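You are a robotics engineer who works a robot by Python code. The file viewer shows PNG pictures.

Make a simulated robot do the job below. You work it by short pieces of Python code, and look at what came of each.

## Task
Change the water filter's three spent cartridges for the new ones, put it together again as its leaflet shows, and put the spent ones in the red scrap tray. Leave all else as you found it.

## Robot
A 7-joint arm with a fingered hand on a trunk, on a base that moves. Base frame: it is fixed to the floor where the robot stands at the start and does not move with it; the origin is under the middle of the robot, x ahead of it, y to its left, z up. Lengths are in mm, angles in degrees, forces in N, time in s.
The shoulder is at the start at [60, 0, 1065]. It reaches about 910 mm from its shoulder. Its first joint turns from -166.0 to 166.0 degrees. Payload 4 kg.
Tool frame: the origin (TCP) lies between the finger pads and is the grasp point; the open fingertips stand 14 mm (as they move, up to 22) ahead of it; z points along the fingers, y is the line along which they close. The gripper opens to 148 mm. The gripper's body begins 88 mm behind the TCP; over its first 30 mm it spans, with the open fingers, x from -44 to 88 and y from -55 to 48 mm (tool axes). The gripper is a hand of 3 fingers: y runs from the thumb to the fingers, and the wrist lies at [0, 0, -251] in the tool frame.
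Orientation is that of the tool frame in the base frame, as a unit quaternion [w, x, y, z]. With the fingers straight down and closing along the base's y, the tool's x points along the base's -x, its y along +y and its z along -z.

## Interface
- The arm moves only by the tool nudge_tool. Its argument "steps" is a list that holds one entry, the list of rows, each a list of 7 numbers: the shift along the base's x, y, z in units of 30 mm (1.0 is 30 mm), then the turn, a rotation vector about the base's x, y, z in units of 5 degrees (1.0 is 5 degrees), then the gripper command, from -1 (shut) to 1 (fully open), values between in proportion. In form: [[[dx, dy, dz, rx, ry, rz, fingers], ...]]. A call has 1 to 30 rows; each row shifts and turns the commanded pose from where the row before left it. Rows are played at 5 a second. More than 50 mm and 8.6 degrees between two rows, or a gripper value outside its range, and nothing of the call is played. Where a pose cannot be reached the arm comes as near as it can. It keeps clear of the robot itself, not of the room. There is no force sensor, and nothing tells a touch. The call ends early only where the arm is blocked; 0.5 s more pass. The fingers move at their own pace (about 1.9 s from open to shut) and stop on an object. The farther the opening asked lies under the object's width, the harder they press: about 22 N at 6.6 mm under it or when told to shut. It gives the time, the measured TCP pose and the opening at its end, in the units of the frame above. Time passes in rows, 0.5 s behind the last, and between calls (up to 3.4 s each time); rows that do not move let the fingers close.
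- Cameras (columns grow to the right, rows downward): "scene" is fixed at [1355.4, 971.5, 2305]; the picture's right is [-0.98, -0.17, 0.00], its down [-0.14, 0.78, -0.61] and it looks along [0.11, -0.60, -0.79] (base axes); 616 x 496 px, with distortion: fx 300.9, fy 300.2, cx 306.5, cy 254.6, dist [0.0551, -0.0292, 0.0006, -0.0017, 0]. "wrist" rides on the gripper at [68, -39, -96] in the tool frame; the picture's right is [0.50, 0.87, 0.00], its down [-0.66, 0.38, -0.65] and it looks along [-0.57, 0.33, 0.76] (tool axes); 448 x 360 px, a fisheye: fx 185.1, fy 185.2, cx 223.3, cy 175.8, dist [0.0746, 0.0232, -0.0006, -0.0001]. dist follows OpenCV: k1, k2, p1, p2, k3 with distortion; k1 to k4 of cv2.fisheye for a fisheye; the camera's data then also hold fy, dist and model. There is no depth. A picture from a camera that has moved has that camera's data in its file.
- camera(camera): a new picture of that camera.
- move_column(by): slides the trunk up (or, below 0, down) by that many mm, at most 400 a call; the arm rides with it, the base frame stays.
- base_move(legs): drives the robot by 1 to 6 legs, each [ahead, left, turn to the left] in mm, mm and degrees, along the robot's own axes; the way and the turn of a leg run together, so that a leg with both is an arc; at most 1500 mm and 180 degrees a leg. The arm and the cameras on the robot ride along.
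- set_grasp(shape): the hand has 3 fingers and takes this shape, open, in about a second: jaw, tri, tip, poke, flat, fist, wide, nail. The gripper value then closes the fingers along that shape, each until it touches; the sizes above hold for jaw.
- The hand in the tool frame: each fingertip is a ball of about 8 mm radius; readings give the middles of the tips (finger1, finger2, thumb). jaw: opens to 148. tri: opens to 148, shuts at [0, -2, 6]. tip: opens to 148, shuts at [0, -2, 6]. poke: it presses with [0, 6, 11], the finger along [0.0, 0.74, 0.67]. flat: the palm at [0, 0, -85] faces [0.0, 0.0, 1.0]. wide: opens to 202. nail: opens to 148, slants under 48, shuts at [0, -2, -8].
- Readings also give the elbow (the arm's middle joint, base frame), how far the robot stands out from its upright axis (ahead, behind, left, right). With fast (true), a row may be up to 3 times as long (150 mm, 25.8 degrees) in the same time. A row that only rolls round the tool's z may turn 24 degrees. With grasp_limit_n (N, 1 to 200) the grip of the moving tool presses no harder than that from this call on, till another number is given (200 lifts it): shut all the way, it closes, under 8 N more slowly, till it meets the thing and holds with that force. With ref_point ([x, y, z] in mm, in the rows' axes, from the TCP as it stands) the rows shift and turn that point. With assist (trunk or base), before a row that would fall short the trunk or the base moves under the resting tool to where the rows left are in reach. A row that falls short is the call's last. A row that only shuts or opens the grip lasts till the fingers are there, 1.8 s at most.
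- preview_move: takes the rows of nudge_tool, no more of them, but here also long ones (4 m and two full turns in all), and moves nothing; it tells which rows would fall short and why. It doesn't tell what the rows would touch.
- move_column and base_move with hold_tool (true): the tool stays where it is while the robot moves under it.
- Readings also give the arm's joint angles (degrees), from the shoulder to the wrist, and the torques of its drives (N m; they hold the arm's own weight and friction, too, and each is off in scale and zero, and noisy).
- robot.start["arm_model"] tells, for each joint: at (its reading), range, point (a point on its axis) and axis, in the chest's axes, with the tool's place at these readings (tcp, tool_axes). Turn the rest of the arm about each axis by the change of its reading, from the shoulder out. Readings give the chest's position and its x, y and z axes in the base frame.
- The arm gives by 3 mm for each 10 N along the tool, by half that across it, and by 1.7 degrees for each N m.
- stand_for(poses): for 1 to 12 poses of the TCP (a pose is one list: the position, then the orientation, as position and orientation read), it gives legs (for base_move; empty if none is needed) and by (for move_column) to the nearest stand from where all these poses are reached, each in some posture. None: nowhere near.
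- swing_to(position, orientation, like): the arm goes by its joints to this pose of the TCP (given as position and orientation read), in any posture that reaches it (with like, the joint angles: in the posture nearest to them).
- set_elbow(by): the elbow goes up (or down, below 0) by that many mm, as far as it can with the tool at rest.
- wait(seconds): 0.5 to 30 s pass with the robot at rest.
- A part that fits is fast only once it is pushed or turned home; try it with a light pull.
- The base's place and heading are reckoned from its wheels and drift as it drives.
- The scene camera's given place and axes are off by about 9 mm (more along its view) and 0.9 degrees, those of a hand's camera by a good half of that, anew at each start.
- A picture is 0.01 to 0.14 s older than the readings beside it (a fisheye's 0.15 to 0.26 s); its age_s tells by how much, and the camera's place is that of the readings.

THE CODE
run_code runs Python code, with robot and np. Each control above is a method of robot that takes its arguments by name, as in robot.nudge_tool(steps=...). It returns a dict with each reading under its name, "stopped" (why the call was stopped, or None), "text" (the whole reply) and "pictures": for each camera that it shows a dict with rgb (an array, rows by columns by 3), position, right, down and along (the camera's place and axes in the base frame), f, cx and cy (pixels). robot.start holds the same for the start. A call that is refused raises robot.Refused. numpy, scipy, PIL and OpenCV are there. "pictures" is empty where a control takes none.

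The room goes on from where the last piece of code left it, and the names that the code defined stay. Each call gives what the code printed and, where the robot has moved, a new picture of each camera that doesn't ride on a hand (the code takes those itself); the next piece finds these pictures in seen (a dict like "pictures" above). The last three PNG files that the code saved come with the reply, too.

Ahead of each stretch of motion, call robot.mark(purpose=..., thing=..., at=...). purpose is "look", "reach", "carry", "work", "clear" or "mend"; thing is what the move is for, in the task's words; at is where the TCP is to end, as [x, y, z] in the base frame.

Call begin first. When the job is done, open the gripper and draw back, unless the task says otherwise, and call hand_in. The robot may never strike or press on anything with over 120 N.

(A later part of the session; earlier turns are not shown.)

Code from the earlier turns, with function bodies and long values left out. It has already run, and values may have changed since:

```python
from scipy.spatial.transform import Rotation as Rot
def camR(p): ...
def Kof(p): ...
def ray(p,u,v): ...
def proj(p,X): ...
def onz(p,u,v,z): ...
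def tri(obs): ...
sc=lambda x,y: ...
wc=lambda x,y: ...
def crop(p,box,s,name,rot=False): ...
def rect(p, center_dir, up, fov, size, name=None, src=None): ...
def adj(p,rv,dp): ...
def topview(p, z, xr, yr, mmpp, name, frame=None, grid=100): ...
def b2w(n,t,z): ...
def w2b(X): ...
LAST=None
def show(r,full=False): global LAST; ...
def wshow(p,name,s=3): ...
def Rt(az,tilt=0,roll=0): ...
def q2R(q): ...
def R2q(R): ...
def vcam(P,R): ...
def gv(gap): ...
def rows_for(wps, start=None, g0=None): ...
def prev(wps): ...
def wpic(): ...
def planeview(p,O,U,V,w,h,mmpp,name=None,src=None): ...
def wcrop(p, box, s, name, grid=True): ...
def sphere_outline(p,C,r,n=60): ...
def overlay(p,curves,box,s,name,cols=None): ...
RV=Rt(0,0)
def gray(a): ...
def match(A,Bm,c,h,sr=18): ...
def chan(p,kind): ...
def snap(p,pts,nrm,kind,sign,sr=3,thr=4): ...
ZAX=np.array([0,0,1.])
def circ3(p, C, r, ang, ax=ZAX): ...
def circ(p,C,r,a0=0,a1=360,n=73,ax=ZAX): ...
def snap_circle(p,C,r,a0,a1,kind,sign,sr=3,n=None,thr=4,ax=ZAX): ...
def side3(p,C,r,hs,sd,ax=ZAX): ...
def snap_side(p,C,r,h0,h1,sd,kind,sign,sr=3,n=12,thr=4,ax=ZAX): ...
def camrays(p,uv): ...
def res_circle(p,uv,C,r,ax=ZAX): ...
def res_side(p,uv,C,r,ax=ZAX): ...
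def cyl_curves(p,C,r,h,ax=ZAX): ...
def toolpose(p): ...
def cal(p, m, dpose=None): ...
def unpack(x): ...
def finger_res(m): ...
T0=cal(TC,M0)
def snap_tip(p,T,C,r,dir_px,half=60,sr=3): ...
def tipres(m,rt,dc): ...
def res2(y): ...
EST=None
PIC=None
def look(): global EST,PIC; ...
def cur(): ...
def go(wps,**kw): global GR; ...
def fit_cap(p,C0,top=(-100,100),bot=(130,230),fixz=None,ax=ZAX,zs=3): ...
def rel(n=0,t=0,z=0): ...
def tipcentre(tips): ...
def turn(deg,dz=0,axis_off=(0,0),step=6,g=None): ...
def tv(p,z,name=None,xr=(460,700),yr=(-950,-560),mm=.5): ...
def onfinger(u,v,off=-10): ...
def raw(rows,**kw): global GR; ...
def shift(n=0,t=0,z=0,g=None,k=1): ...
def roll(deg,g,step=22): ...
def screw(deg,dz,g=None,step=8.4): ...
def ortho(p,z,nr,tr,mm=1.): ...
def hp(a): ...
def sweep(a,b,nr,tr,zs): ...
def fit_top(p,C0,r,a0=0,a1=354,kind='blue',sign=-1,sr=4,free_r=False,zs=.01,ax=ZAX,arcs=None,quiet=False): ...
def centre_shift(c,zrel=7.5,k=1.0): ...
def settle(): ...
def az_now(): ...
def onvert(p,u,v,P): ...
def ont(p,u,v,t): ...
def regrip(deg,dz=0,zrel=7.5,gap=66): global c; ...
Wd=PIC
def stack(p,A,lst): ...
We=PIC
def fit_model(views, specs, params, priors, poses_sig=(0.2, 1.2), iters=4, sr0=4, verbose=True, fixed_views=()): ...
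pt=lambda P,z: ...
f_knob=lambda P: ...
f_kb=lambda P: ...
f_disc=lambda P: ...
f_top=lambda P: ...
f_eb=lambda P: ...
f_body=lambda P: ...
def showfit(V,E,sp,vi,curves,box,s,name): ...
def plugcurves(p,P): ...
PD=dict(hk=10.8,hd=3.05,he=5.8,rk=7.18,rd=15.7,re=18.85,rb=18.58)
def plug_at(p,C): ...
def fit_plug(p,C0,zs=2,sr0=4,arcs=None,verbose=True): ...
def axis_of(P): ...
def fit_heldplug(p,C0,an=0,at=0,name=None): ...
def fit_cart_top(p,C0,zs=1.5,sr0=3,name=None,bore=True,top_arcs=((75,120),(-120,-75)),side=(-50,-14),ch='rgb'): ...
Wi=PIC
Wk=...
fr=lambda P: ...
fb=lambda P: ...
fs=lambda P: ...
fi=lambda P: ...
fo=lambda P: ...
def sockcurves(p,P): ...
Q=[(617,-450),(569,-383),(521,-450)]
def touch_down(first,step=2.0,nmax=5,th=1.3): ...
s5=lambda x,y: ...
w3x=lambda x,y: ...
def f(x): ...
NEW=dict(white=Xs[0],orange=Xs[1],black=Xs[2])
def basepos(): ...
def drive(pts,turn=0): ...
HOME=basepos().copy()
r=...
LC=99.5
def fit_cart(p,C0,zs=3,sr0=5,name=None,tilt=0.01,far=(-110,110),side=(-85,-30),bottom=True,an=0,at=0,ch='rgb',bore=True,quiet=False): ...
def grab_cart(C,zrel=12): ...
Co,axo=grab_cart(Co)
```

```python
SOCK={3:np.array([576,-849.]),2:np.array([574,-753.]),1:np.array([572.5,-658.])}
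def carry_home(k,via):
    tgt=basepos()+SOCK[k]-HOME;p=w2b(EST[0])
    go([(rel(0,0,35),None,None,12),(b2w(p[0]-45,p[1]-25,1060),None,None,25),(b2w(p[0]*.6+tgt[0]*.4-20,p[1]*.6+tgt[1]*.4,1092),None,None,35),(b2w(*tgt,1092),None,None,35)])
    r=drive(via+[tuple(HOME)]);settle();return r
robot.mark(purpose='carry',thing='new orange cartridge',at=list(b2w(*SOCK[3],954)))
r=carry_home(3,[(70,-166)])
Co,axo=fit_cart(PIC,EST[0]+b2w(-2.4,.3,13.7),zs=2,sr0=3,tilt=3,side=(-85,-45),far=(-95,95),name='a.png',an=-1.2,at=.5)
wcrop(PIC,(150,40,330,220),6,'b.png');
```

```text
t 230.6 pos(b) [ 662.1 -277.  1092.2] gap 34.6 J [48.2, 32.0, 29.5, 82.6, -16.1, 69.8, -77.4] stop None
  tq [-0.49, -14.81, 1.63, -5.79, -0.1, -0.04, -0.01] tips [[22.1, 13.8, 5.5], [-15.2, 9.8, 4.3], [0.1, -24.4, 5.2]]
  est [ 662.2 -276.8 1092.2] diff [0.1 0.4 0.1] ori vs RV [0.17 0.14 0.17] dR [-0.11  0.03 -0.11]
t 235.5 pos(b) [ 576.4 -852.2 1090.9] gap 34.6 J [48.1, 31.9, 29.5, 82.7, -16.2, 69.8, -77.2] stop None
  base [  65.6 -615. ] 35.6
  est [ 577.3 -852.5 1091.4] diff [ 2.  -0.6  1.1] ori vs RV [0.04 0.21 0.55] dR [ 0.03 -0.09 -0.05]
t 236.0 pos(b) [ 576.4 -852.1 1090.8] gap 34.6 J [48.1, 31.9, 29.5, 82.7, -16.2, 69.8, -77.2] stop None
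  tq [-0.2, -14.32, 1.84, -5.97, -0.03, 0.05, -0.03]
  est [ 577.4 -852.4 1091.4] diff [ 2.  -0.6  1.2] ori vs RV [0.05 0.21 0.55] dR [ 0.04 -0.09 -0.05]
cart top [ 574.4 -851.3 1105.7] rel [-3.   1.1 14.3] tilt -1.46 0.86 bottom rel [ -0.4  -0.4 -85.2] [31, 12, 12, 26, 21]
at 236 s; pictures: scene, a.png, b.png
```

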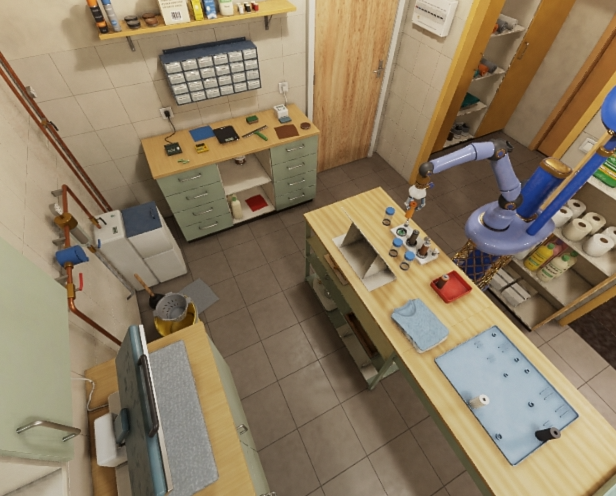

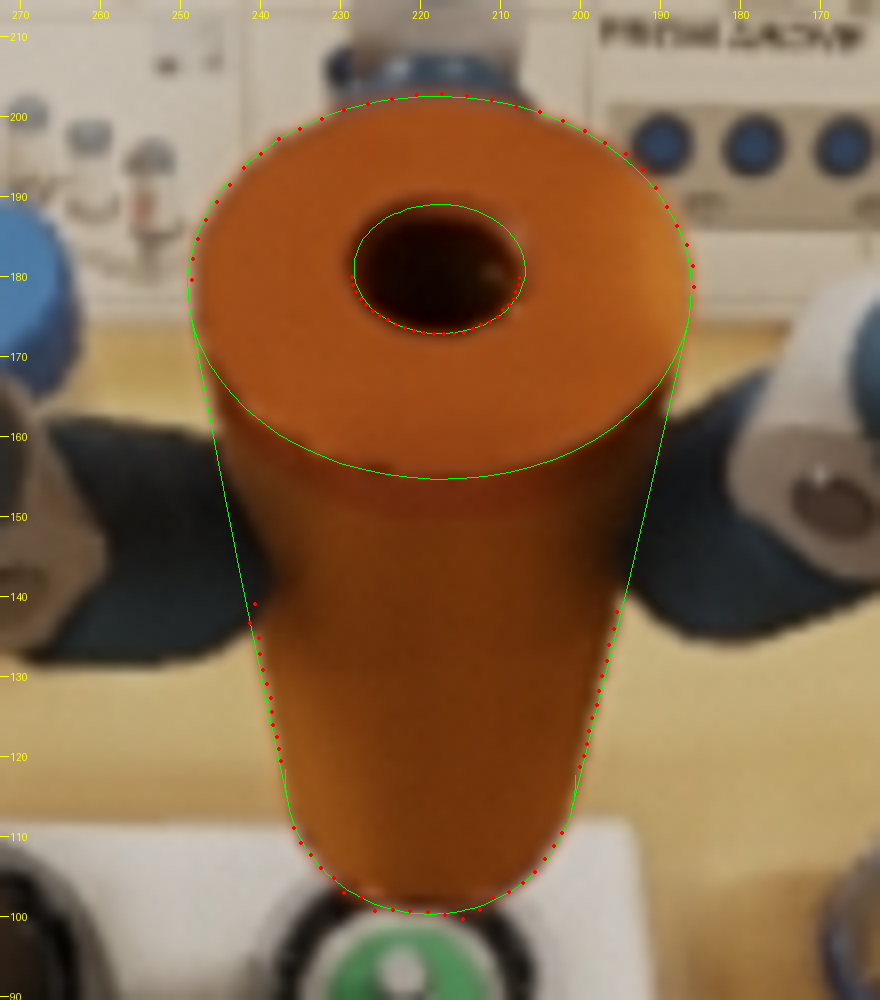

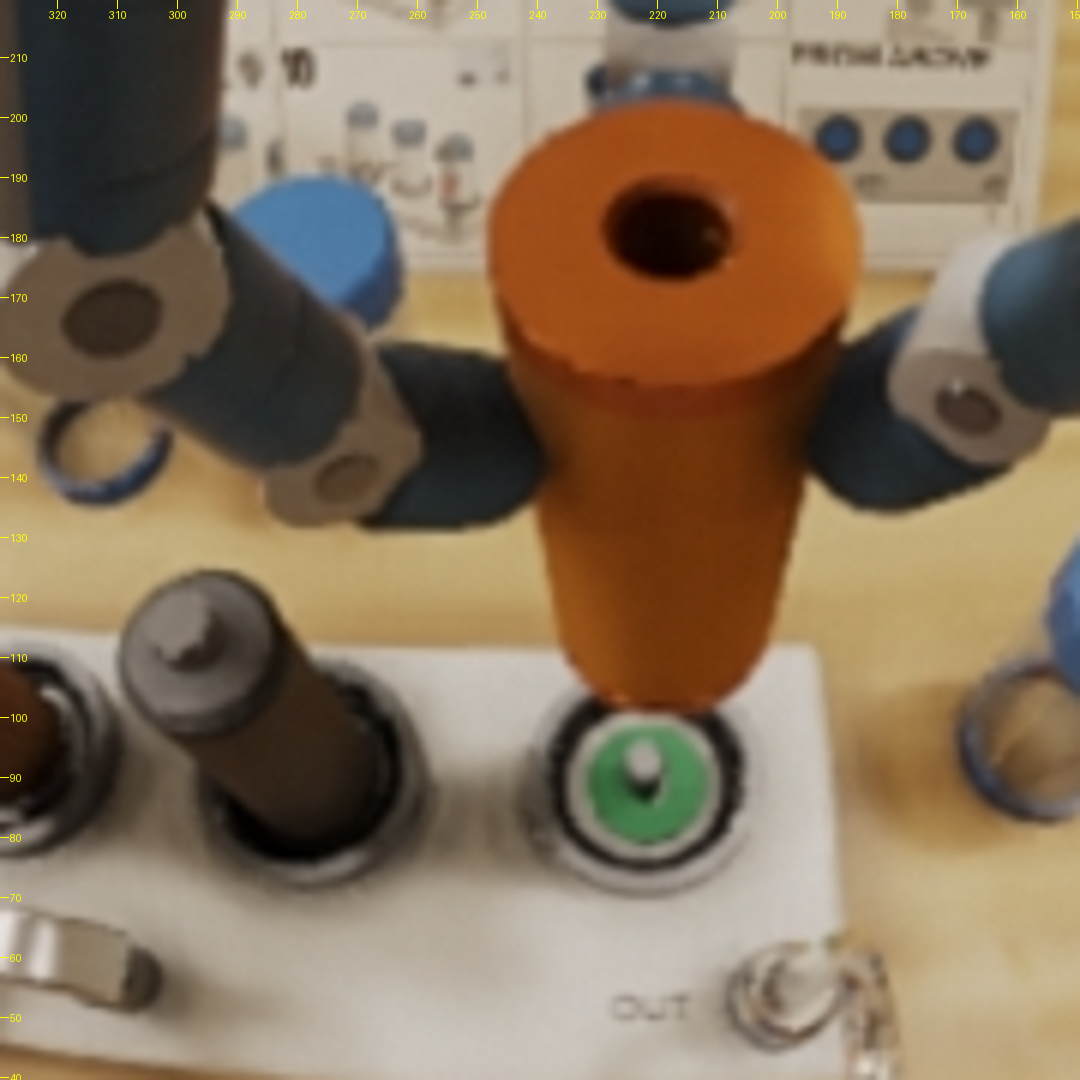

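```python
par=dict(n=576,t=-849.5,zr=878,zp=864,ro=32,ri=26.8,zs=867.5,rs=17,zo=866,roi=22.5)
sp=[(0,'c',fs,(0,354),'rgb',0),(0,'c',fi,(50,310),'gray',1),(0,'c',fo,(60,300),'gray',-1),(0,'c',fb,(150,210),'gray',1),
    (1,'c',fi,(70,290),'gray',1),(1,'c',fr,(45,100),'gray',1),(1,'c',fr,(-100,-45),'gray',1),(1,'c',fb,(140,220),'gray',1),
    (2,'c',fi,(110,250),'gray',1),(2,'c',fr,(60,100),'gray',1),(2,'c',fr,(-100,-60),'gray',1),(2,'c',fb,(140,220),'gray',1),
    (3,'c',fi,(60,300),'gray',1),(3,'c',fr,(55,100),'gray',1),(3,'c',fr,(-100,-55),'gray',1)]
P,V,E=fit_model([Wk,Wi,Wd,We],sp,par,{'zs':(867.7,1),'zo':(866,1),'zp':(863,3)},sr0=2.5)
SK=dict(P)
for i,(nm,box) in enumerate((('a',(190,55,255,120)),('b',(180,80,255,155)),('c',(300,75,375,150)))): showfit(V,E,sp,i,sockcurves(V[i],P),box,10,nm+'.png')
```

```text
{'n': (576.24, 0.93), 't': (-849.86, 0.78), 'zr': (877.37, 1.05), 'zp': (863.37, 1.2), 'ro': (32.72, 0.22), 'ri': (27.64, 0.17), 'zs': (867.38, 0.89), 'rs': (22.06, 0.17), 'zo': (866.95, 1.13), 'roi': (22.09, 0.2)} rms 0.47 [59, 43, 40, 10, 36, 9, 9, 11, 23, 6, 6, 13, 40, 7, 7]
[[0.03, 0.02, 0.01, -0.65, 0.4, 1.16], [-0.01, 0.02, -0.0, 0.4, -0.1, -0.91], [0.05, -0.08, -0.04, 0.66, -0.44, 0.2], [-0.03, 0.08, 0.0, -0.4, 0.13, -1.45]]
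at 236 s; pictures: a.png, b.png, c.png
```

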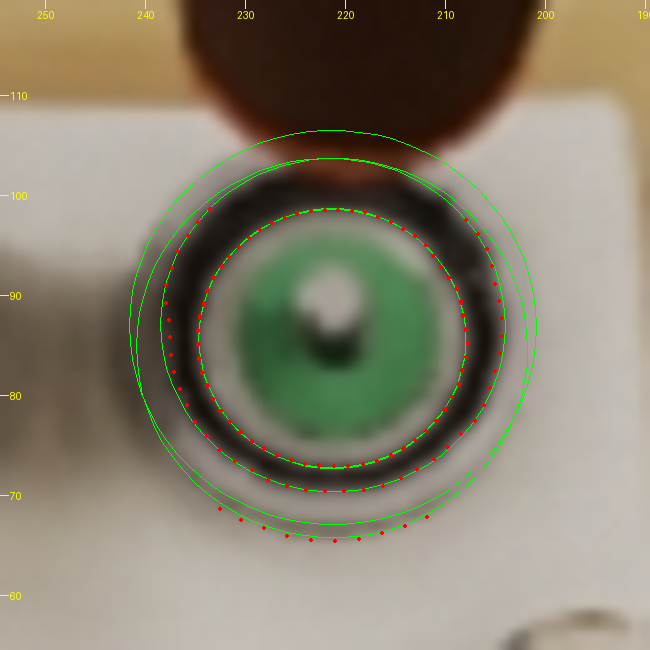

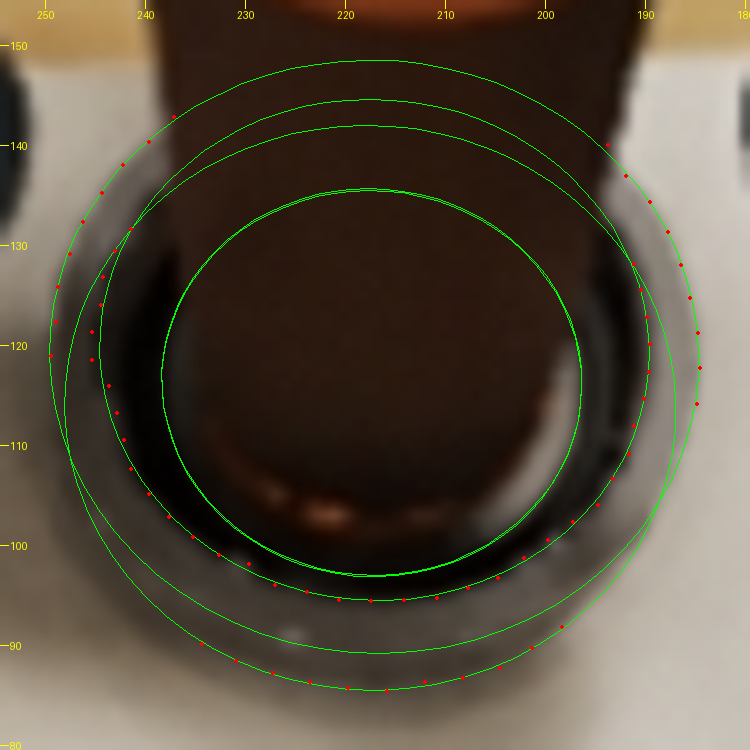

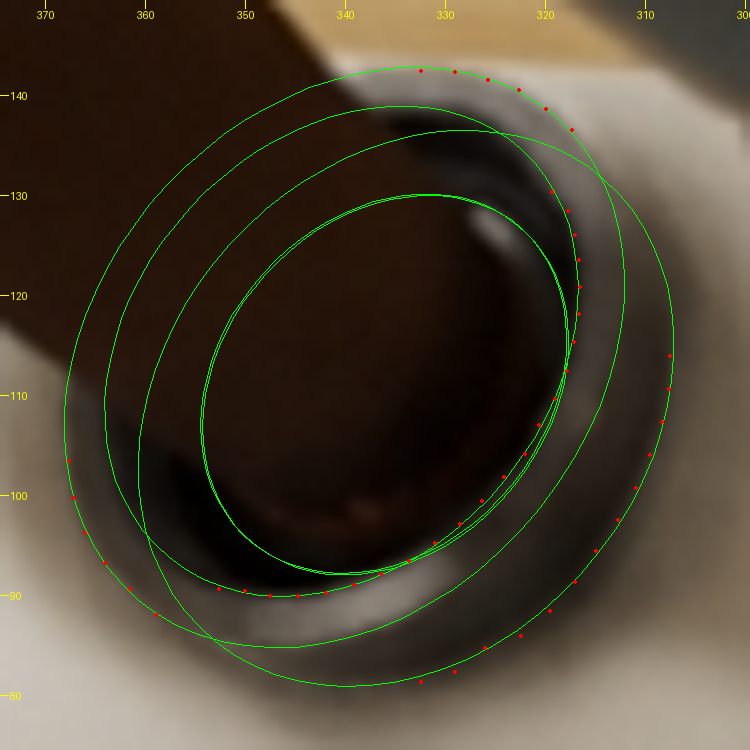

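```python
def fit_socket(p,C0,zs=1.2,sr0=5,oring=None,inner=(70,290),outer=True,name=None,extra=[]):
    b=w2b(C0);g=lambda dz,r_:(lambda P:(b2w(P['n'],P['t'],P['z']+dz),r_))
    sp=[(0,'c',g(0,SK['ri']),inner,'gray',1)]
    if outer: sp+=[(0,'c',g(0,SK['ro']),(55,95),'gray',1),(0,'c',g(0,SK['ro']),(-95,-55),'gray',1),(0,'c',g(-14,SK['ro']),(150,210),'gray',1)]
    if oring: sp+=[(0,'c',g(-10.4,SK['roi']),oring,'gray',-1)]
    P=dict(n=b[0],t=b[1],z=877.4)
    if sr0>2.5: P,V,E=fit_model([p],sp[:1]+(sp[-1:] if oring else []),P,{'z':(877.4,.5)},fixed_views=(0,),sr0=sr0,verbose=False)
    P,V,E=fit_model([p],sp,P,{'z':(877.4,zs)},fixed_views=(0,),sr0=1.6,iters=3,verbose=False)
    C=b2w(P['n'],P['t'],P['z']);print('socket',w2b(C).round(1),'rel',w2b(C-p['tcp']).round(1),[len(e) for e in E])
    if name:
        u,v=proj(p,C)[0].round().astype(int);showfit(V,E,sp,0,[circ(p,C,SK['ri']),circ(p,C,SK['ro']),circ(p,C-ZAX*14,SK['ro'],90,270),circ(p,C+ZAX*12,5.3)]+extra,(u-42,max(v-42,0),u+42,v+42),11,name)
    return C
Cs=fit_socket(PIC,onz(PIC,222,90.5,877.4),oring=(60,300),outer=False,name='a.png',sr0=2.5)
def level_to(C,ax,L,target):
    # rotate so that ax is vertical, and put the point C-ax*L at target
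    P,R=EST;rv=np.cross(ax,ZAX);Qm=Rot.from_rotvec(rv).as_matrix()
    return target-Qm@(C-ax*L-P),Qm@R
Pn,Rn=level_to(Co,axo,LC,np.r_[Cs[:2],902]);print(w2b(Pn))
r=go([(Pn+ZAX*70,Rn,None,15),(Pn,None,None,14)]);settle()
Co,axo=fit_cart(PIC,EST[0]+b2w(-3,1,14.3),zs=1,sr0=3,tilt=3,side=(-80,-45),far=(-95,95),name='b.png')
Cs=fit_socket(PIC,Cs,name='c.png',sr0=3,extra=[circ(PIC,Co-axo*LC,PD['re'],ax=axo)])
print('offset',w2b(Cs-(Co-axo*LC)).round(2))
```

```text
socket [ 583.4 -850.4  875.8] rel [   6.     2.1 -215.6] [36, 40]
[ 586.03793579 -851.2394713   987.15070933]
t 238.6 pos(b) [ 586.9 -851.5  987.4] gap 34.4 J [45.1, 41.3, 26.1, 86.4, -19.8, 58.8, -74.4] stop None
  tq [-0.11, -15.91, 2.19, -5.48, -0.02, 0.08, -0.04] tips [[22.1, 13.8, 5.5], [-17.0, 10.4, 5.2], [0.1, -24.4, 5.2]]
  est [ 587.  -851.7  986.8] diff [ 0.1 -0.3 -1.1] ori vs RV [0.77 1.62 0.57] dR [ 0.07  0.09 -0.03]
t 239.1 pos(b) [ 586.9 -851.4  987.6] gap 34.4 J [45.1, 41.3, 26.1, 86.4, -19.8, 58.8, -74.4] stop None
  tq [-0.23, -16.0, 2.23, -5.43, -0.03, 0.09, -0.03]
  est [ 586.9 -851.5  987. ] diff [ 0.1 -0.2 -1.1] ori vs RV [0.77 1.61 0.57] dR [ 0.06  0.08 -0.02]
cart top [ 584.8 -850.7 1001.5] rel [-2.2  0.8 14.5] tilt 0.98 -0.04 bottom rel [ -3.9   0.9 -85. ] [31, 12, 12, 26, 21]
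socket [ 583.4 -849.   877.7] rel [  -3.5    2.5 -109.3] [36, 6, 6, 10]
offset [  0.31   1.61 -24.29]
at 239 s; pictures: scene, a.png, b.png, c.png
```

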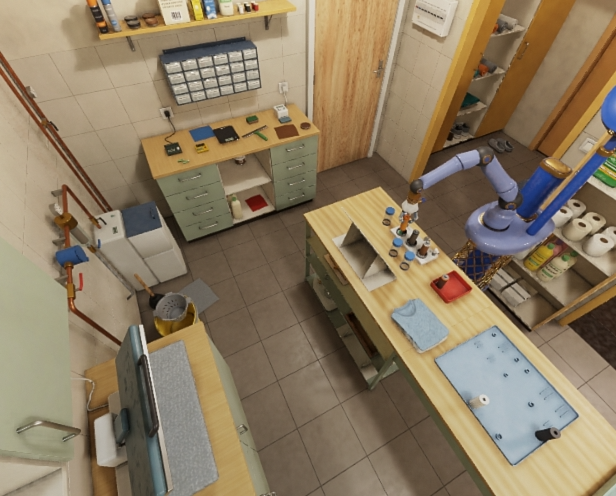

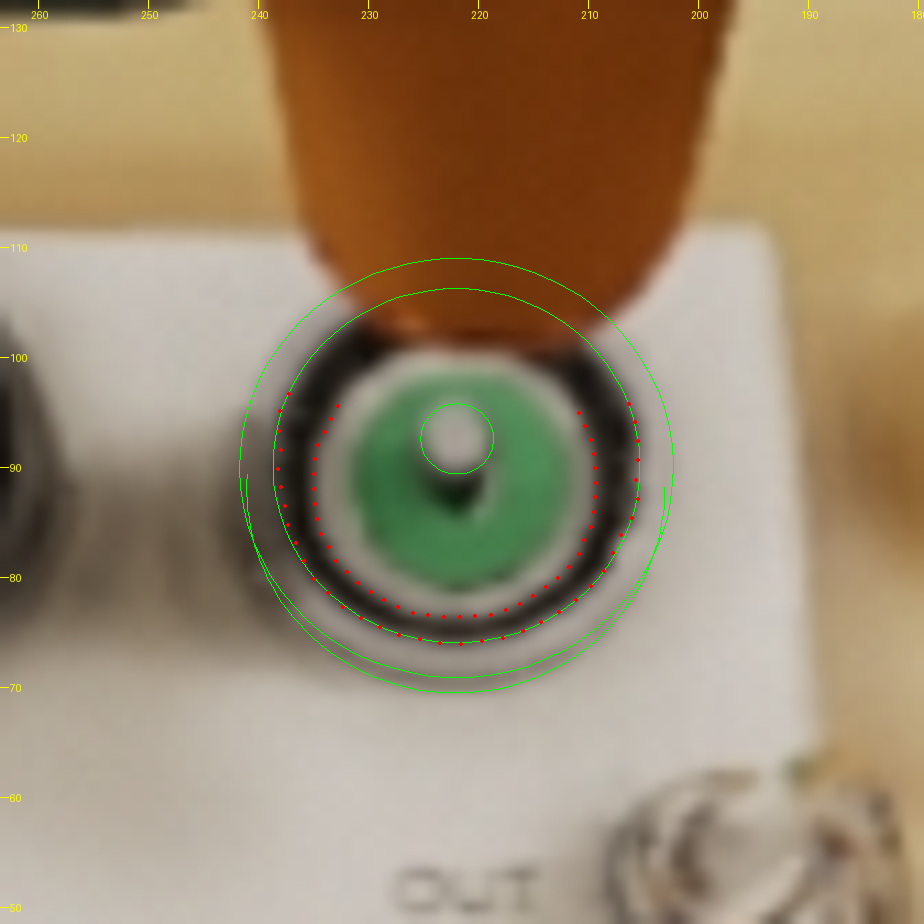

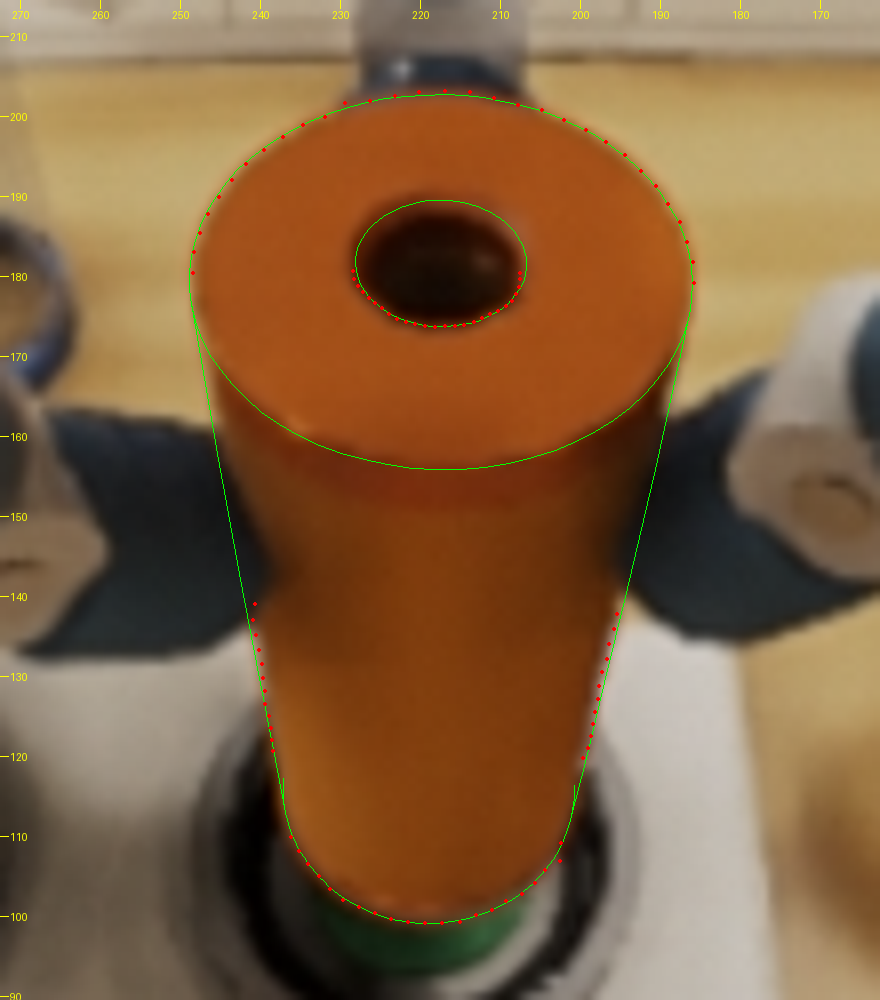

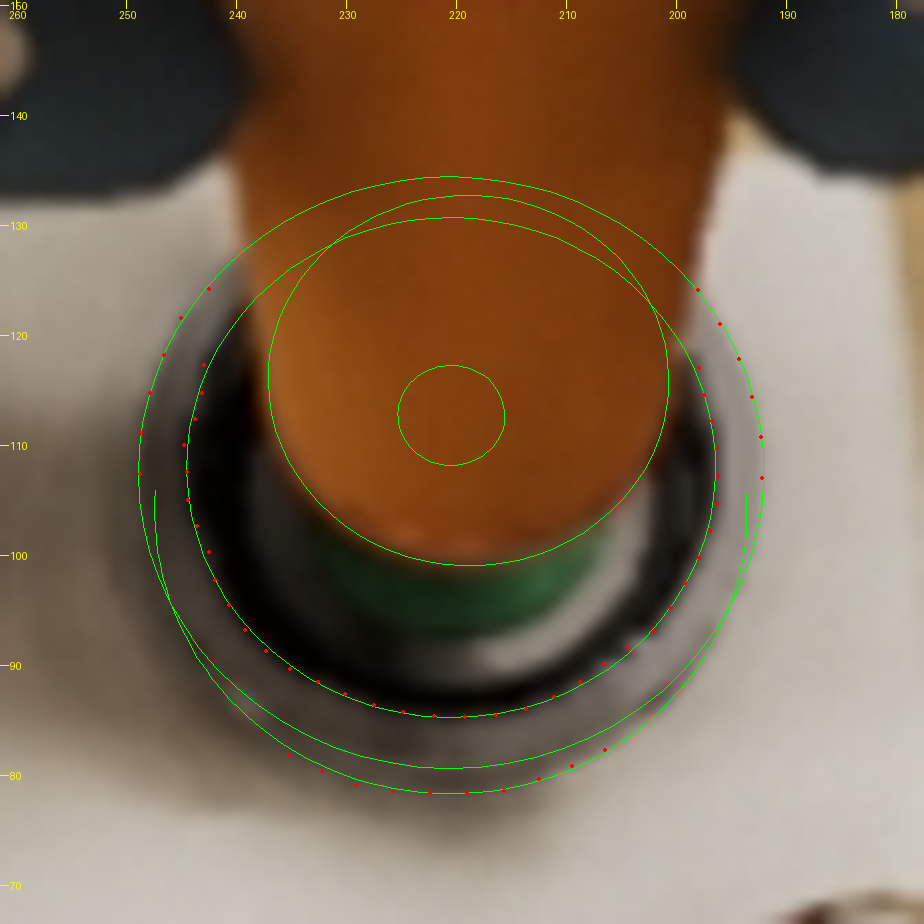

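```python
def force():
    t=LAST['joint torques'];return round(((t[1]-T0[1])*.45+(t[3]-T0[3]))/2/.26,1)
def check_align(name=None):
    global Co,axo,Cs
    Co,axo=fit_cart(PIC,EST[0]+RELC,zs=1,sr0=3,tilt=3,side=(-75,-45),far=(-95,95))
    Cs=fit_socket(PIC,Cs,name=name,sr0=3,extra=[circ(PIC,Co-axo*LC,PD['re'],ax=axo)])
    d=w2b(Cs-(Co-axo*LC));print('offset',d.round(2));return d
RELC=Co-EST[0];T0=LAST['joint torques']
r=raw(shift(.3,1.6,-4)+shift(0,0,-4));settle();d=check_align()
r=raw(shift(d[0]*.8,d[1]*.8,-1.5)+shift(0,0,-9.5,None,5));settle();print('F',force());d=check_align('a.png')
```

```text
t 239.8 pos(b) [ 587.3 -848.9  979.8] gap 34.4 J [44.8, 41.7, 25.9, 87.0, -20.0, 57.8, -73.9] stop None
  tq [-0.05, -16.3, 2.15, -5.25, -0.02, 0.02, 0.02] tips [[22.1, 13.8, 5.5], [-17.0, 10.4, 5.2], [0.1, -24.4, 5.2]]
  est [ 587.2 -849.9  980.2] diff [-0.2 -1.9  0.8] ori vs RV [0.77 1.61 0.58] dR [0.07 0.09 0.  ]
t 240.3 pos(b) [ 587.1 -849.   979.8] gap 34.4 J [44.8, 41.7, 25.9, 87.0, -20.0, 57.8, -73.9] stop None
  tq [-0.16, -15.97, 2.17, -5.45, -0.01, 0.08, -0.05]
  est [ 587.  -849.9  980.2] diff [-0.2 -1.9  0.8] ori vs RV [0.77 1.61 0.58] dR [0.06 0.07 0.  ]
cart top [ 584.9 -849.1  994.7] rel [-2.2  0.8 14.5] tilt 0.94 -0.01 bottom rel [ -3.8   0.8 -85. ] [31, 12, 12, 26, 21]
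socket [ 583.  -850.2  878.5] rel [  -4.1   -0.3 -101.7] [36, 6, 6, 10]
offset [ -0.3   -1.11 -16.63]
t 241.9 pos(b) [ 586.1 -852.4  967.9] gap 35.1 J [44.8, 42.8, 25.4, 87.4, -20.4, 56.3, -73.9] stop None
  tq [-0.22, -16.24, 1.81, -4.82, -0.12, 0.2, -0.01] tips [[22.1, 13.8, 5.5], [-17.0, 10.4, 5.2], [0.1, -24.4, 5.2]]
  est [ 586.  -852.2  967.6] diff [-0.   0.3 -0.5] ori vs RV [0.77 1.58 0.59] dR [0.07 0.03 0.02]
t 242.4 pos(b) [ 586.  -852.5  968. ] gap 35.1 J [44.8, 42.7, 25.4, 87.4, -20.4, 56.3, -73.9] stop None
  tq [-0.06, -16.14, 1.97, -5.17, -0.1, 0.27, -0.05]
  est [ 586.  -852.3  967.7] diff [ 0.   0.4 -0.5] ori vs RV [0.81 1.55 0.59] dR [-0.05  0.07  0.02]
F 0.4
cart top [ 584.  -852.   982.4] rel [-2.1  0.2 14.6] tilt 0.91 -0.95 bottom rel [ -3.6   1.9 -84.8] [31, 12, 12, 26, 21]
socket [ 582.8 -850.4  878. ] rel [ -3.2   1.9 -89.7] [36, 6, 6, 10]
offset [ 0.44  0.04 -4.85]
at 242 s; pictures: scene, a.png
```

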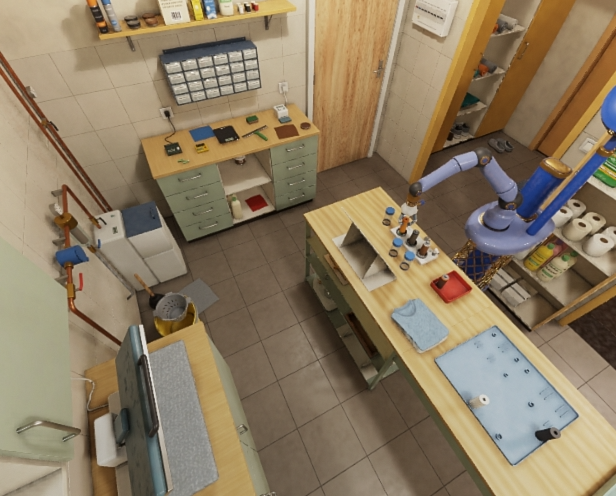

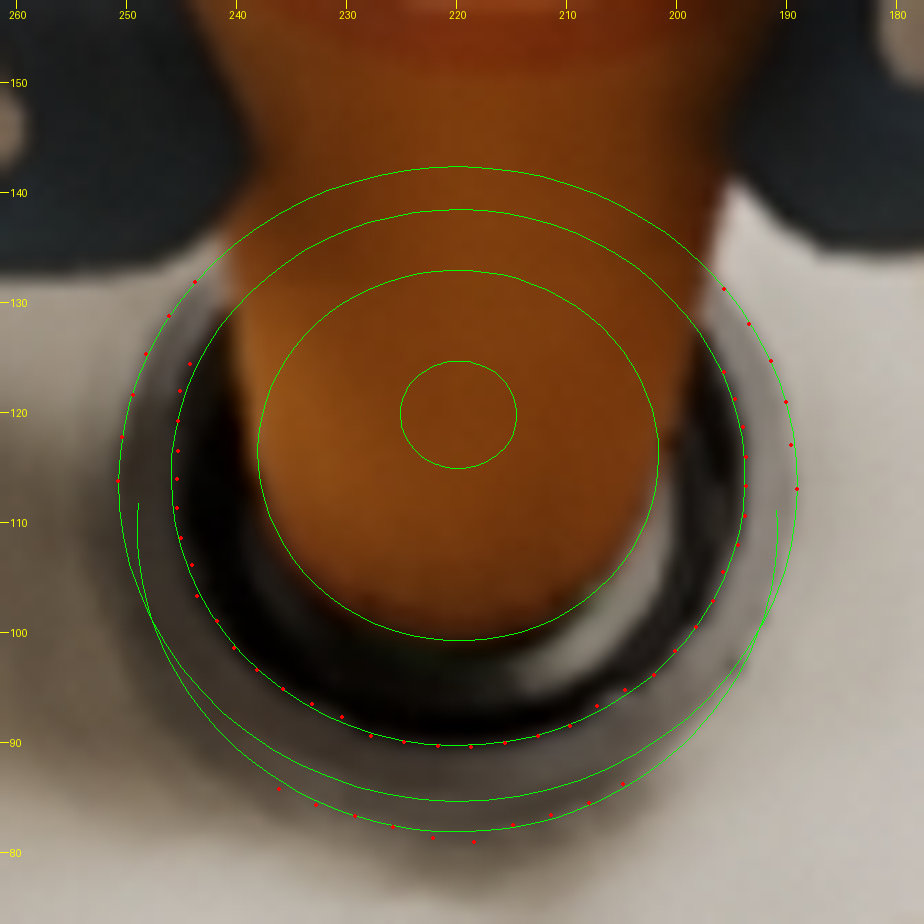

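```python
r=raw(shift(0,.7,-4)+shift(0,0,-9,None,3)+shift());print('F',force())
r=raw(shift(0,0,-5.5,None,3));settle();print('F',force());d=check_align('a.png')
```

```text
t 243.6 pos(b) [ 585.6 -851.4  956.2] gap 34.9 J [44.4, 43.8, 24.9, 88.0, -20.9, 54.6, -73.4] stop None
  tq [-0.51, -15.61, 1.9, -5.1, -0.04, 0.21, -0.01] tips [[22.1, 13.8, 5.5], [-17.0, 10.4, 5.2], [0.1, -24.4, 5.2]]
  est [ 585.9 -851.7  955.9] diff [ 0.6 -0.5 -0.7] ori vs RV [0.77 1.56 0.59] dR [-0.14  0.1   0.03]
F 1.0
t 244.4 pos(b) [ 585.4 -849.1  952. ] gap 35.7 J [44.2, 44.2, 24.7, 88.0, -21.1, 54.2, -73.2] stop None
  tq [-0.34, -11.82, 1.31, -3.04, 0.01, -0.3, -0.05] tips [[22.1, 13.8, 5.5], [-15.9, 10.2, 5.2], [0.1, -24.4, 5.2]]
  est [ 586.  -849.7  951.6] diff [ 1.  -1.1 -0.8] ori vs RV [0.65 1.51 0.56] dR [-0.05  0.07 -0.03]
t 244.9 pos(b) [ 585.4 -849.1  952. ] gap 35.7 J [44.2, 44.2, 24.7, 88.0, -21.1, 54.3, -73.2] stop None
  tq [-0.43, -11.9, 1.47, -3.15, 0.01, -0.3, -0.05]
  est [ 585.9 -849.7  951.6] diff [ 1.  -1.1 -0.8] ori vs RV [0.66 1.52 0.49] dR [-0.04  0.09  0.07]
F 7.9
cart top [ 583.  -848.6  967.3] rel [-2.9  1.1 15.7] tilt 0.13 0.25 bottom rel [ -3.1   0.7 -83.8] [31, 12, 12, 26, 21]
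socket [ 582.4 -848.8  878.1] rel [ -3.6   0.9 -73.5] [36, 3, 5, 10]
offset [-0.44  0.23 10.28]
at 245 s; pictures: scene, a.png
```

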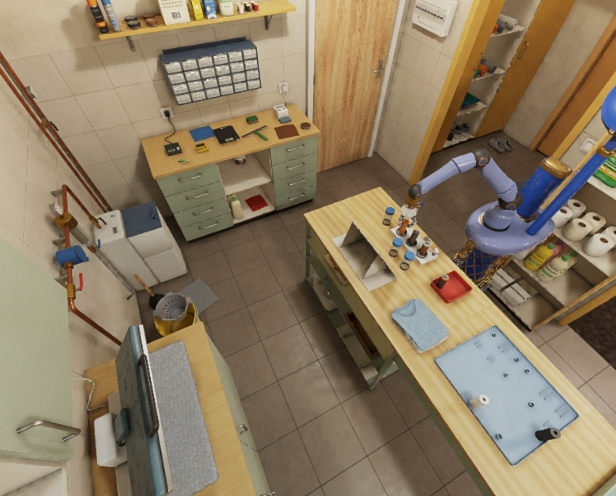

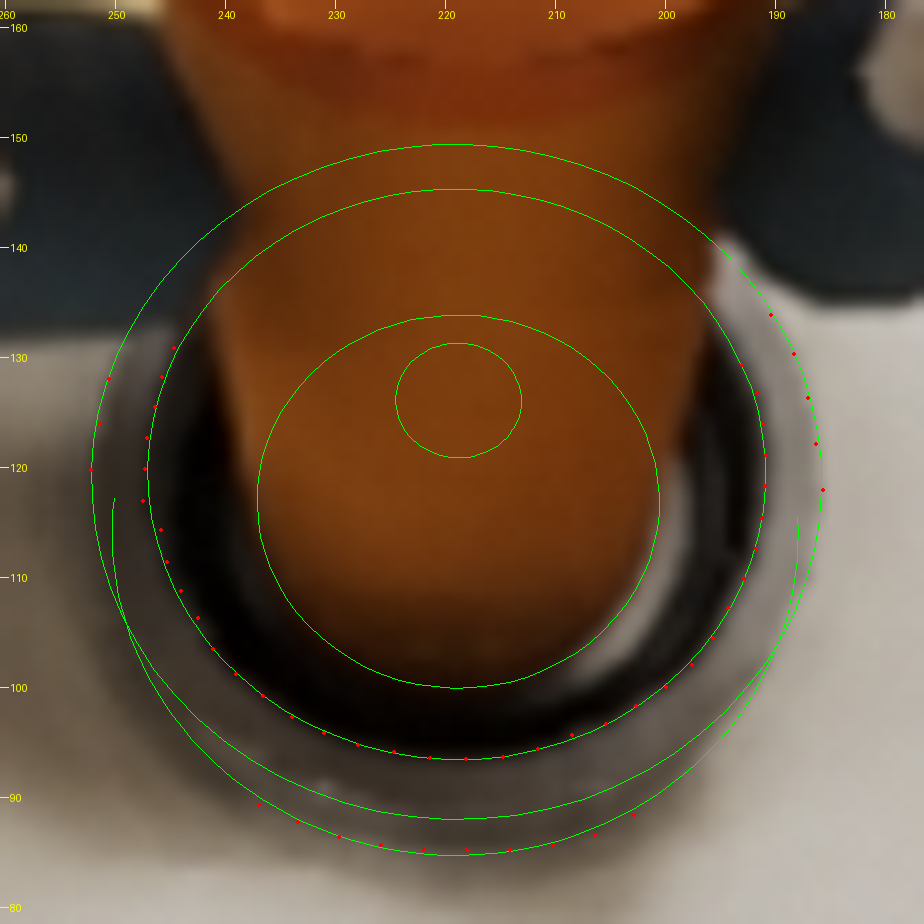

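```python
SOCK[3]=w2b(Cs)[:2];SOCK[2]=SOCK[3]+[-1.3,95];SOCK[1]=SOCK[3]+[-2.6,190]
robot.mark(purpose='clear',thing='new orange cartridge',at=list(rel(0,0,55)))
r=raw(shift(0,0,2,-1)+shift(0,0,0,gv(58))+shift(0,0,44,gv(58),3))
robot.mark(purpose='reach',thing='spent middle cartridge',at=list(b2w(*SOCK[2],955)))
r=go([(b2w(SOCK[3][0],SOCK[3][1]+25,1012),RV,None,20),(b2w(*SOCK[2],1010),RV,None,20)]);settle()
Cp=fit_plug(PIC,b2w(*SOCK[2],970.3),zs=1,arcs=(-100,100))
overlay(PIC,plug_at(PIC,Cp),(90,50,330,210),5,'b.png');
```

```text
t 247.3 pos(b) [ 585.2 -851.7  994.5] gap 57.5 J [45.1, 40.4, 25.9, 86.4, -19.2, 59.3, -74.7] stop None
  tq [-0.32, -14.98, 1.92, -5.46, -0.03, 0.17, -0.07] tips [[32.1, 17.7, 5.6], [-32.0, 19.0, 5.7], [-0.1, -36.5, 5.6]]
  est [ 585.7 -851.5  994.5] diff [1.1 0.4 0. ] ori vs RV [0.81 1.57 0.49] dR [-0.04  0.13  0.05]
t 249.0 pos(b) [ 577.8 -752.5 1011.6] gap 57.5 J [38.4, 31.2, 27.7, 99.1, -17.4, 54.0, -63.7] stop None
  tq [0.23, -12.96, 1.89, -5.12, 0.07, 0.02, -0.07] tips [[32.1, 17.7, 5.6], [-32.0, 19.0, 5.7], [-0.1, -36.5, 5.6]]
  est [ 578.8 -752.9 1012.2] diff [ 1.9 -0.7  1.2] ori vs RV [-0.01  0.13  0.04] dR [ 0.06 -0.05  0.08]
t 249.5 pos(b) [ 577.7 -752.5 1011.5] gap 57.5 J [38.4, 31.3, 27.8, 99.1, -17.3, 54.1, -63.8] stop None
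  tq [-0.1, -12.91, 1.79, -5.27, -0.05, 0.08, -0.06]
  est [ 578.7 -752.8 1012. ] diff [ 1.8 -0.7  1.1] ori vs RV [0.06 0.2  0.05] dR [ 0.06 -0.1   0.09]
plug [ 583.2 -754.2  973.6] rel [  4.6  -1.4 -38.4] [15, 12, 12, 30]
at 249 s; pictures: scene, b.png
```

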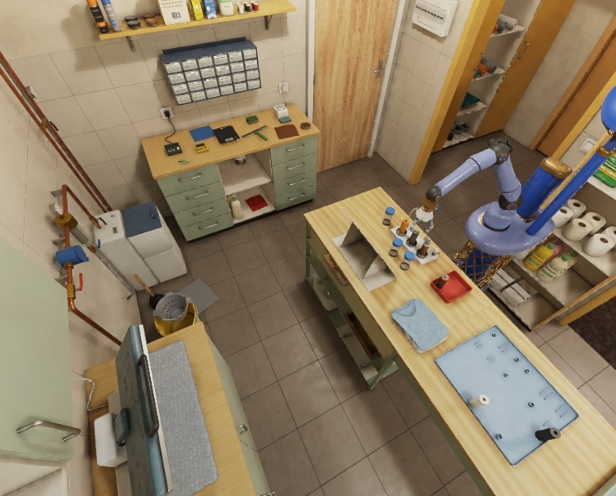

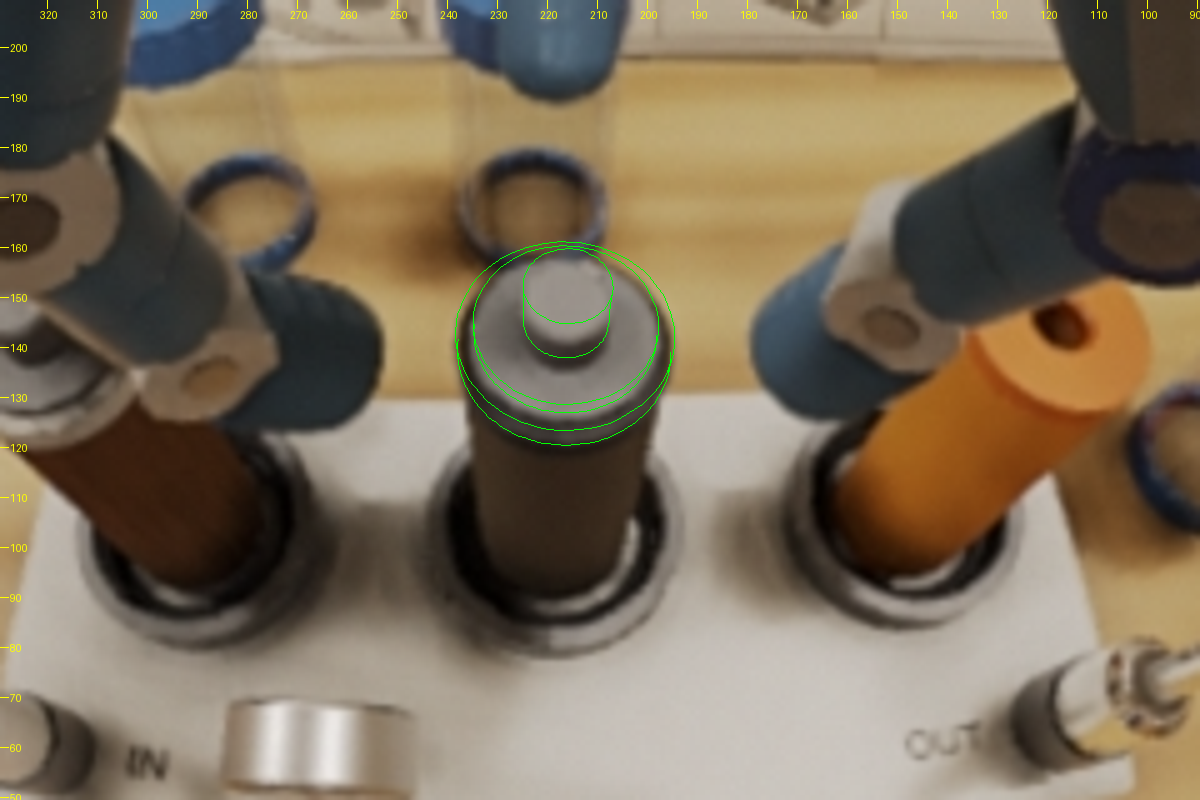

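```python
def take_spent(k):
    global Cs,Cp
    Cs=fit_socket(PIC,b2w(*SOCK[k],877.4),sr0=4,name='a.png');d=w2b(Cs-EST[0]);dz=d[2]+(970.3-877.4)-15
    raw(shift(d[0],d[1],-14,None,1)+shift(0,0,dz+14,None,4));settle()
    Cs=fit_socket(PIC,Cs,sr0=3,inner=(90,270));d=w2b(Cs-EST[0]);SOCK[k]=w2b(Cs)[:2]
    raw(shift(d[0]*.6,d[1]*.6,0,-1)+shift(0,0,0,-1,6));settle();print(LAST['fingertips'])
    wcrop(PIC,(150,70,290,220),6,'b.png')
take_spent(2)
```

```text
socket [ 581.7 -754.7  879. ] rel [   3.1   -1.9 -133.1] [36, 6, 6, 10]
t 250.9 pos(b) [ 582.7 -756.   954.9] gap 57.5 J [36.3, 37.3, 25.1, 100.2, -20.4, 47.3, -61.7] stop None
  tq [-0.54, -14.0, 1.67, -4.5, -0.06, -0.03, 0.01] tips [[32.1, 17.7, 5.6], [-32.0, 19.0, 5.7], [-0.1, -36.5, 5.6]]
  est [ 582.9 -755.7  955. ] diff [0.4 0.6 0.3] ori vs RV [ 0.12  0.3  -0.08] dR [-0.14  0.02  0.06]
t 251.4 pos(b) [ 582.9 -756.1  955. ] gap 57.5 J [36.3, 37.3, 25.1, 100.3, -20.4, 47.2, -61.6] stop None
  tq [-0.19, -14.51, 1.84, -4.67, -0.02, 0.05, -0.04]
  est [ 583.  -755.8  955.1] diff [0.3 0.7 0.2] ori vs RV [ 0.07  0.23 -0.08] dR [-0.11  0.07  0.06]
socket [ 581.4 -755.8  878.3] rel [ -1.6  -0.  -76.9] [30, 6, 6, 10]
t 254.4 pos(b) [ 581.6 -754.8  956.8] gap 32.8 J [36.4, 37.2, 25.1, 100.2, -20.3, 47.4, -61.8] stop None
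  tq [-0.09, -15.13, 2.05, -5.3, -0.02, -0.01, -0.06] tips [[22.4, 12.5, 5.5], [-17.7, 11.0, 5.1], [0.3, -22.7, 5.7]]
  est [ 581.8 -755.   956.7] diff [ 0.5 -0.2 -0.3] ori vs RV [ 0.19  0.24 -0.08] dR [ 0.01 -0.09  0.07]
t 254.9 pos(b) [ 581.6 -754.8  956.9] gap 32.8 J [36.4, 37.2, 25.1, 100.2, -20.3, 47.4, -61.8] stop None
  tq [-0.14, -14.59, 1.89, -5.18, -0.07, -0.06, -0.06]
  est [ 581.8 -755.   956.8] diff [ 0.5 -0.2 -0.3] ori vs RV [ 0.19  0.24 -0.08] dR [ 0.01 -0.09  0.07]
[[22.4, 12.5, 5.5], [-17.7, 11.0, 5.1], [0.3, -22.7, 5.7]]
at 255 s; pictures: scene, a.png, b.png
```

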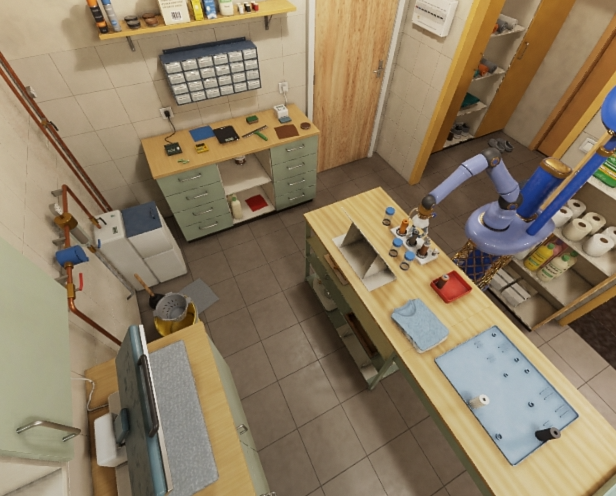

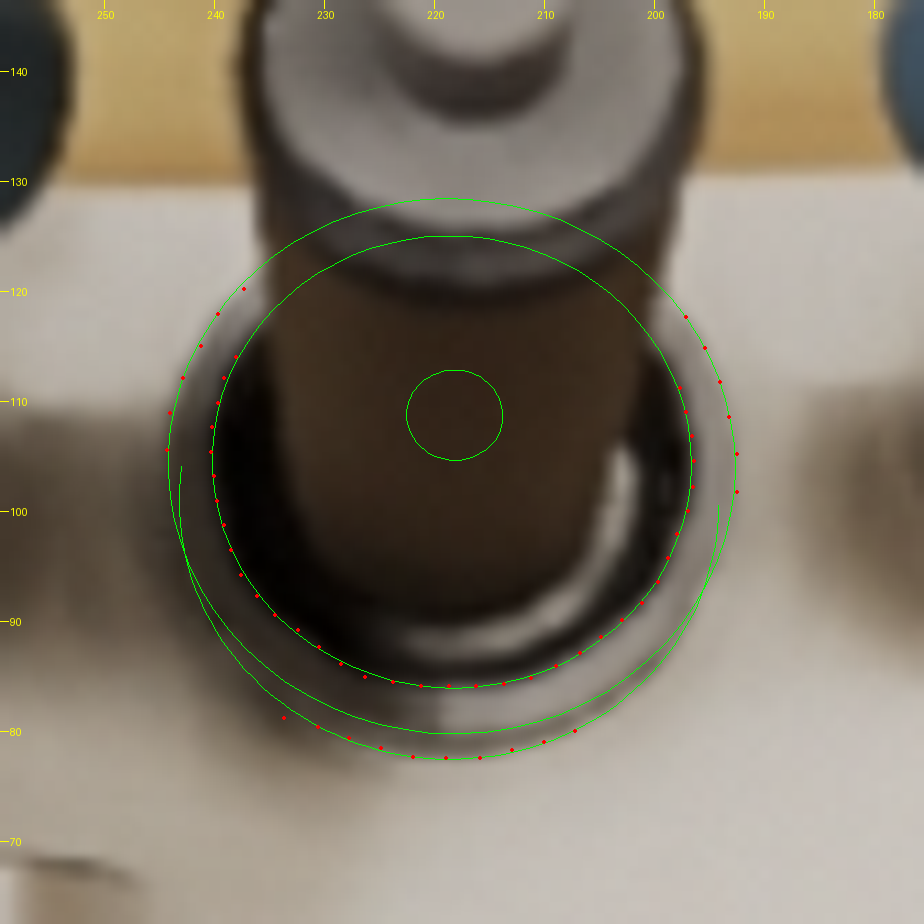

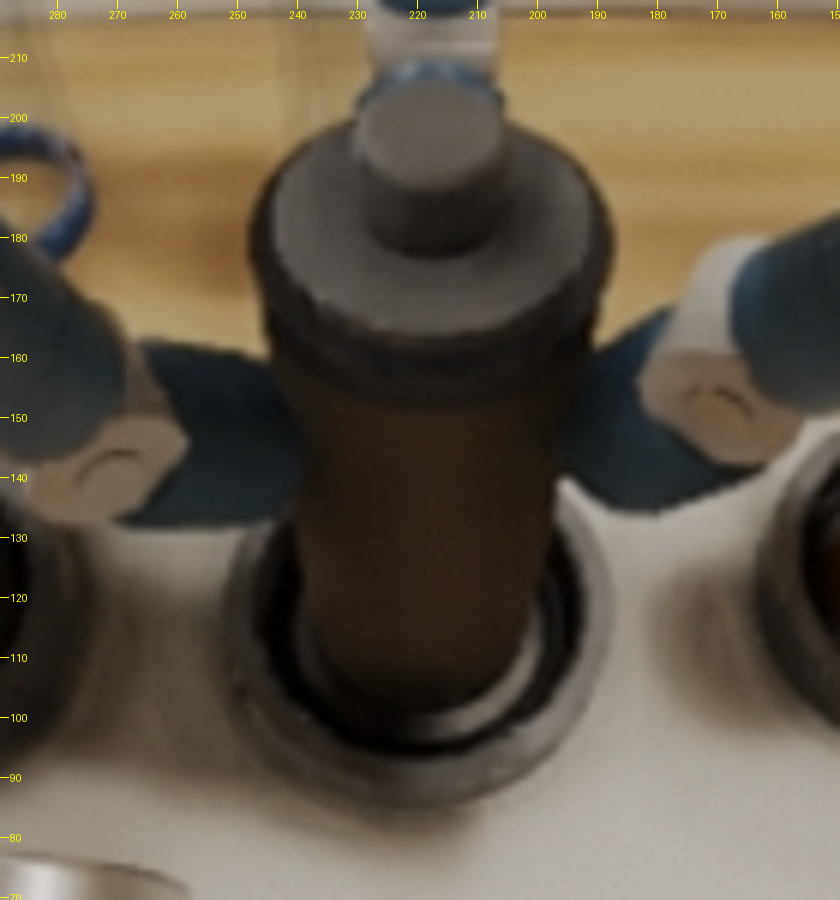

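```python
DR=SOCK[3]-np.array([576.2,-849.8]);print(DR)
q=np.array(Q[1])+DR
robot.mark(purpose='carry',thing='spent middle cartridge',at=list(b2w(*q,929)))
r=raw(shift(0,0,9,None,3)+shift(0,0,24,None,3)+shift(0,0,100,None,5));settle();Ws2=PIC
wcrop(PIC,(150,50,290,220),5,'a.png')
r=go([(b2w(578,-560,1092),RV,None,35),(b2w(q[0],q[1]-25,1065),None,None,30),(b2w(*q,1010),None,None,22),(b2w(*q,942),None,None,15)]);settle()
wcrop(PIC,(110,20,360,230),4,'b.png');
```

```text
[6.17620857 1.02908301]
t 257.6 pos(b) [ 584.  -752.5 1089.6] gap 32.2 J [40.2, 26.3, 30.8, 91.8, -14.3, 66.0, -66.1] stop None
  tq [-0.43, -12.64, 1.61, -6.28, -0.05, 0.13, -0.03] tips [[22.4, 12.5, 5.5], [-17.1, 10.3, 3.8], [0.3, -22.7, 5.7]]
  est [ 583.7 -753.3 1090. ] diff [-0.6 -1.6  0.8] ori vs RV [ 0.12  0.17 -0.08] dR [ 0.   -0.04  0.07]
t 258.1 pos(b) [ 583.8 -752.4 1089.4] gap 32.2 J [40.1, 26.4, 30.7, 91.8, -14.3, 66.1, -66.1] stop None
  tq [-0.17, -12.81, 1.7, -5.92, -0.01, 0.06, -0.01]
  est [ 583.5 -753.2 1089.8] diff [-0.6 -1.7  0.9] ori vs RV [ 0.13  0.18 -0.07] dR [ 0.01 -0.02  0.08]
t 262.5 pos(b) [ 574.9 -382.9  941. ] gap 32.3 J [-6.3, 43.4, 29.7, 94.1, -26.9, 49.8, -13.0] stop None
  tq [0.02, -15.79, 2.64, -4.6, 0.03, -0.02, 0.0] tips [[22.4, 12.5, 5.5], [-18.4, 9.3, 5.6], [0.0, -22.9, 4.8]]
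  est [ 575.6 -383.5  940.9] diff [ 1.5 -1.2 -0.3] ori vs RV [-0.25 -0.03  0.08] dR [-0.17  0.   -0.07]
t 263.0 pos(b) [ 574.9 -382.9  941.2] gap 32.4 J [-6.3, 43.4, 29.8, 94.2, -26.9, 49.8, -13.0] stop None
  tq [-0.17, -15.7, 2.61, -4.87, 0.02, 0.04, -0.03]
  est [ 575.6 -383.6  941.1] diff [ 1.4 -1.3 -0.2] ori vs RV [-0.23 -0.04  0.01] dR [-0.14 -0.02  0.02]
at 263 s; pictures: scene, a.png, b.png
```

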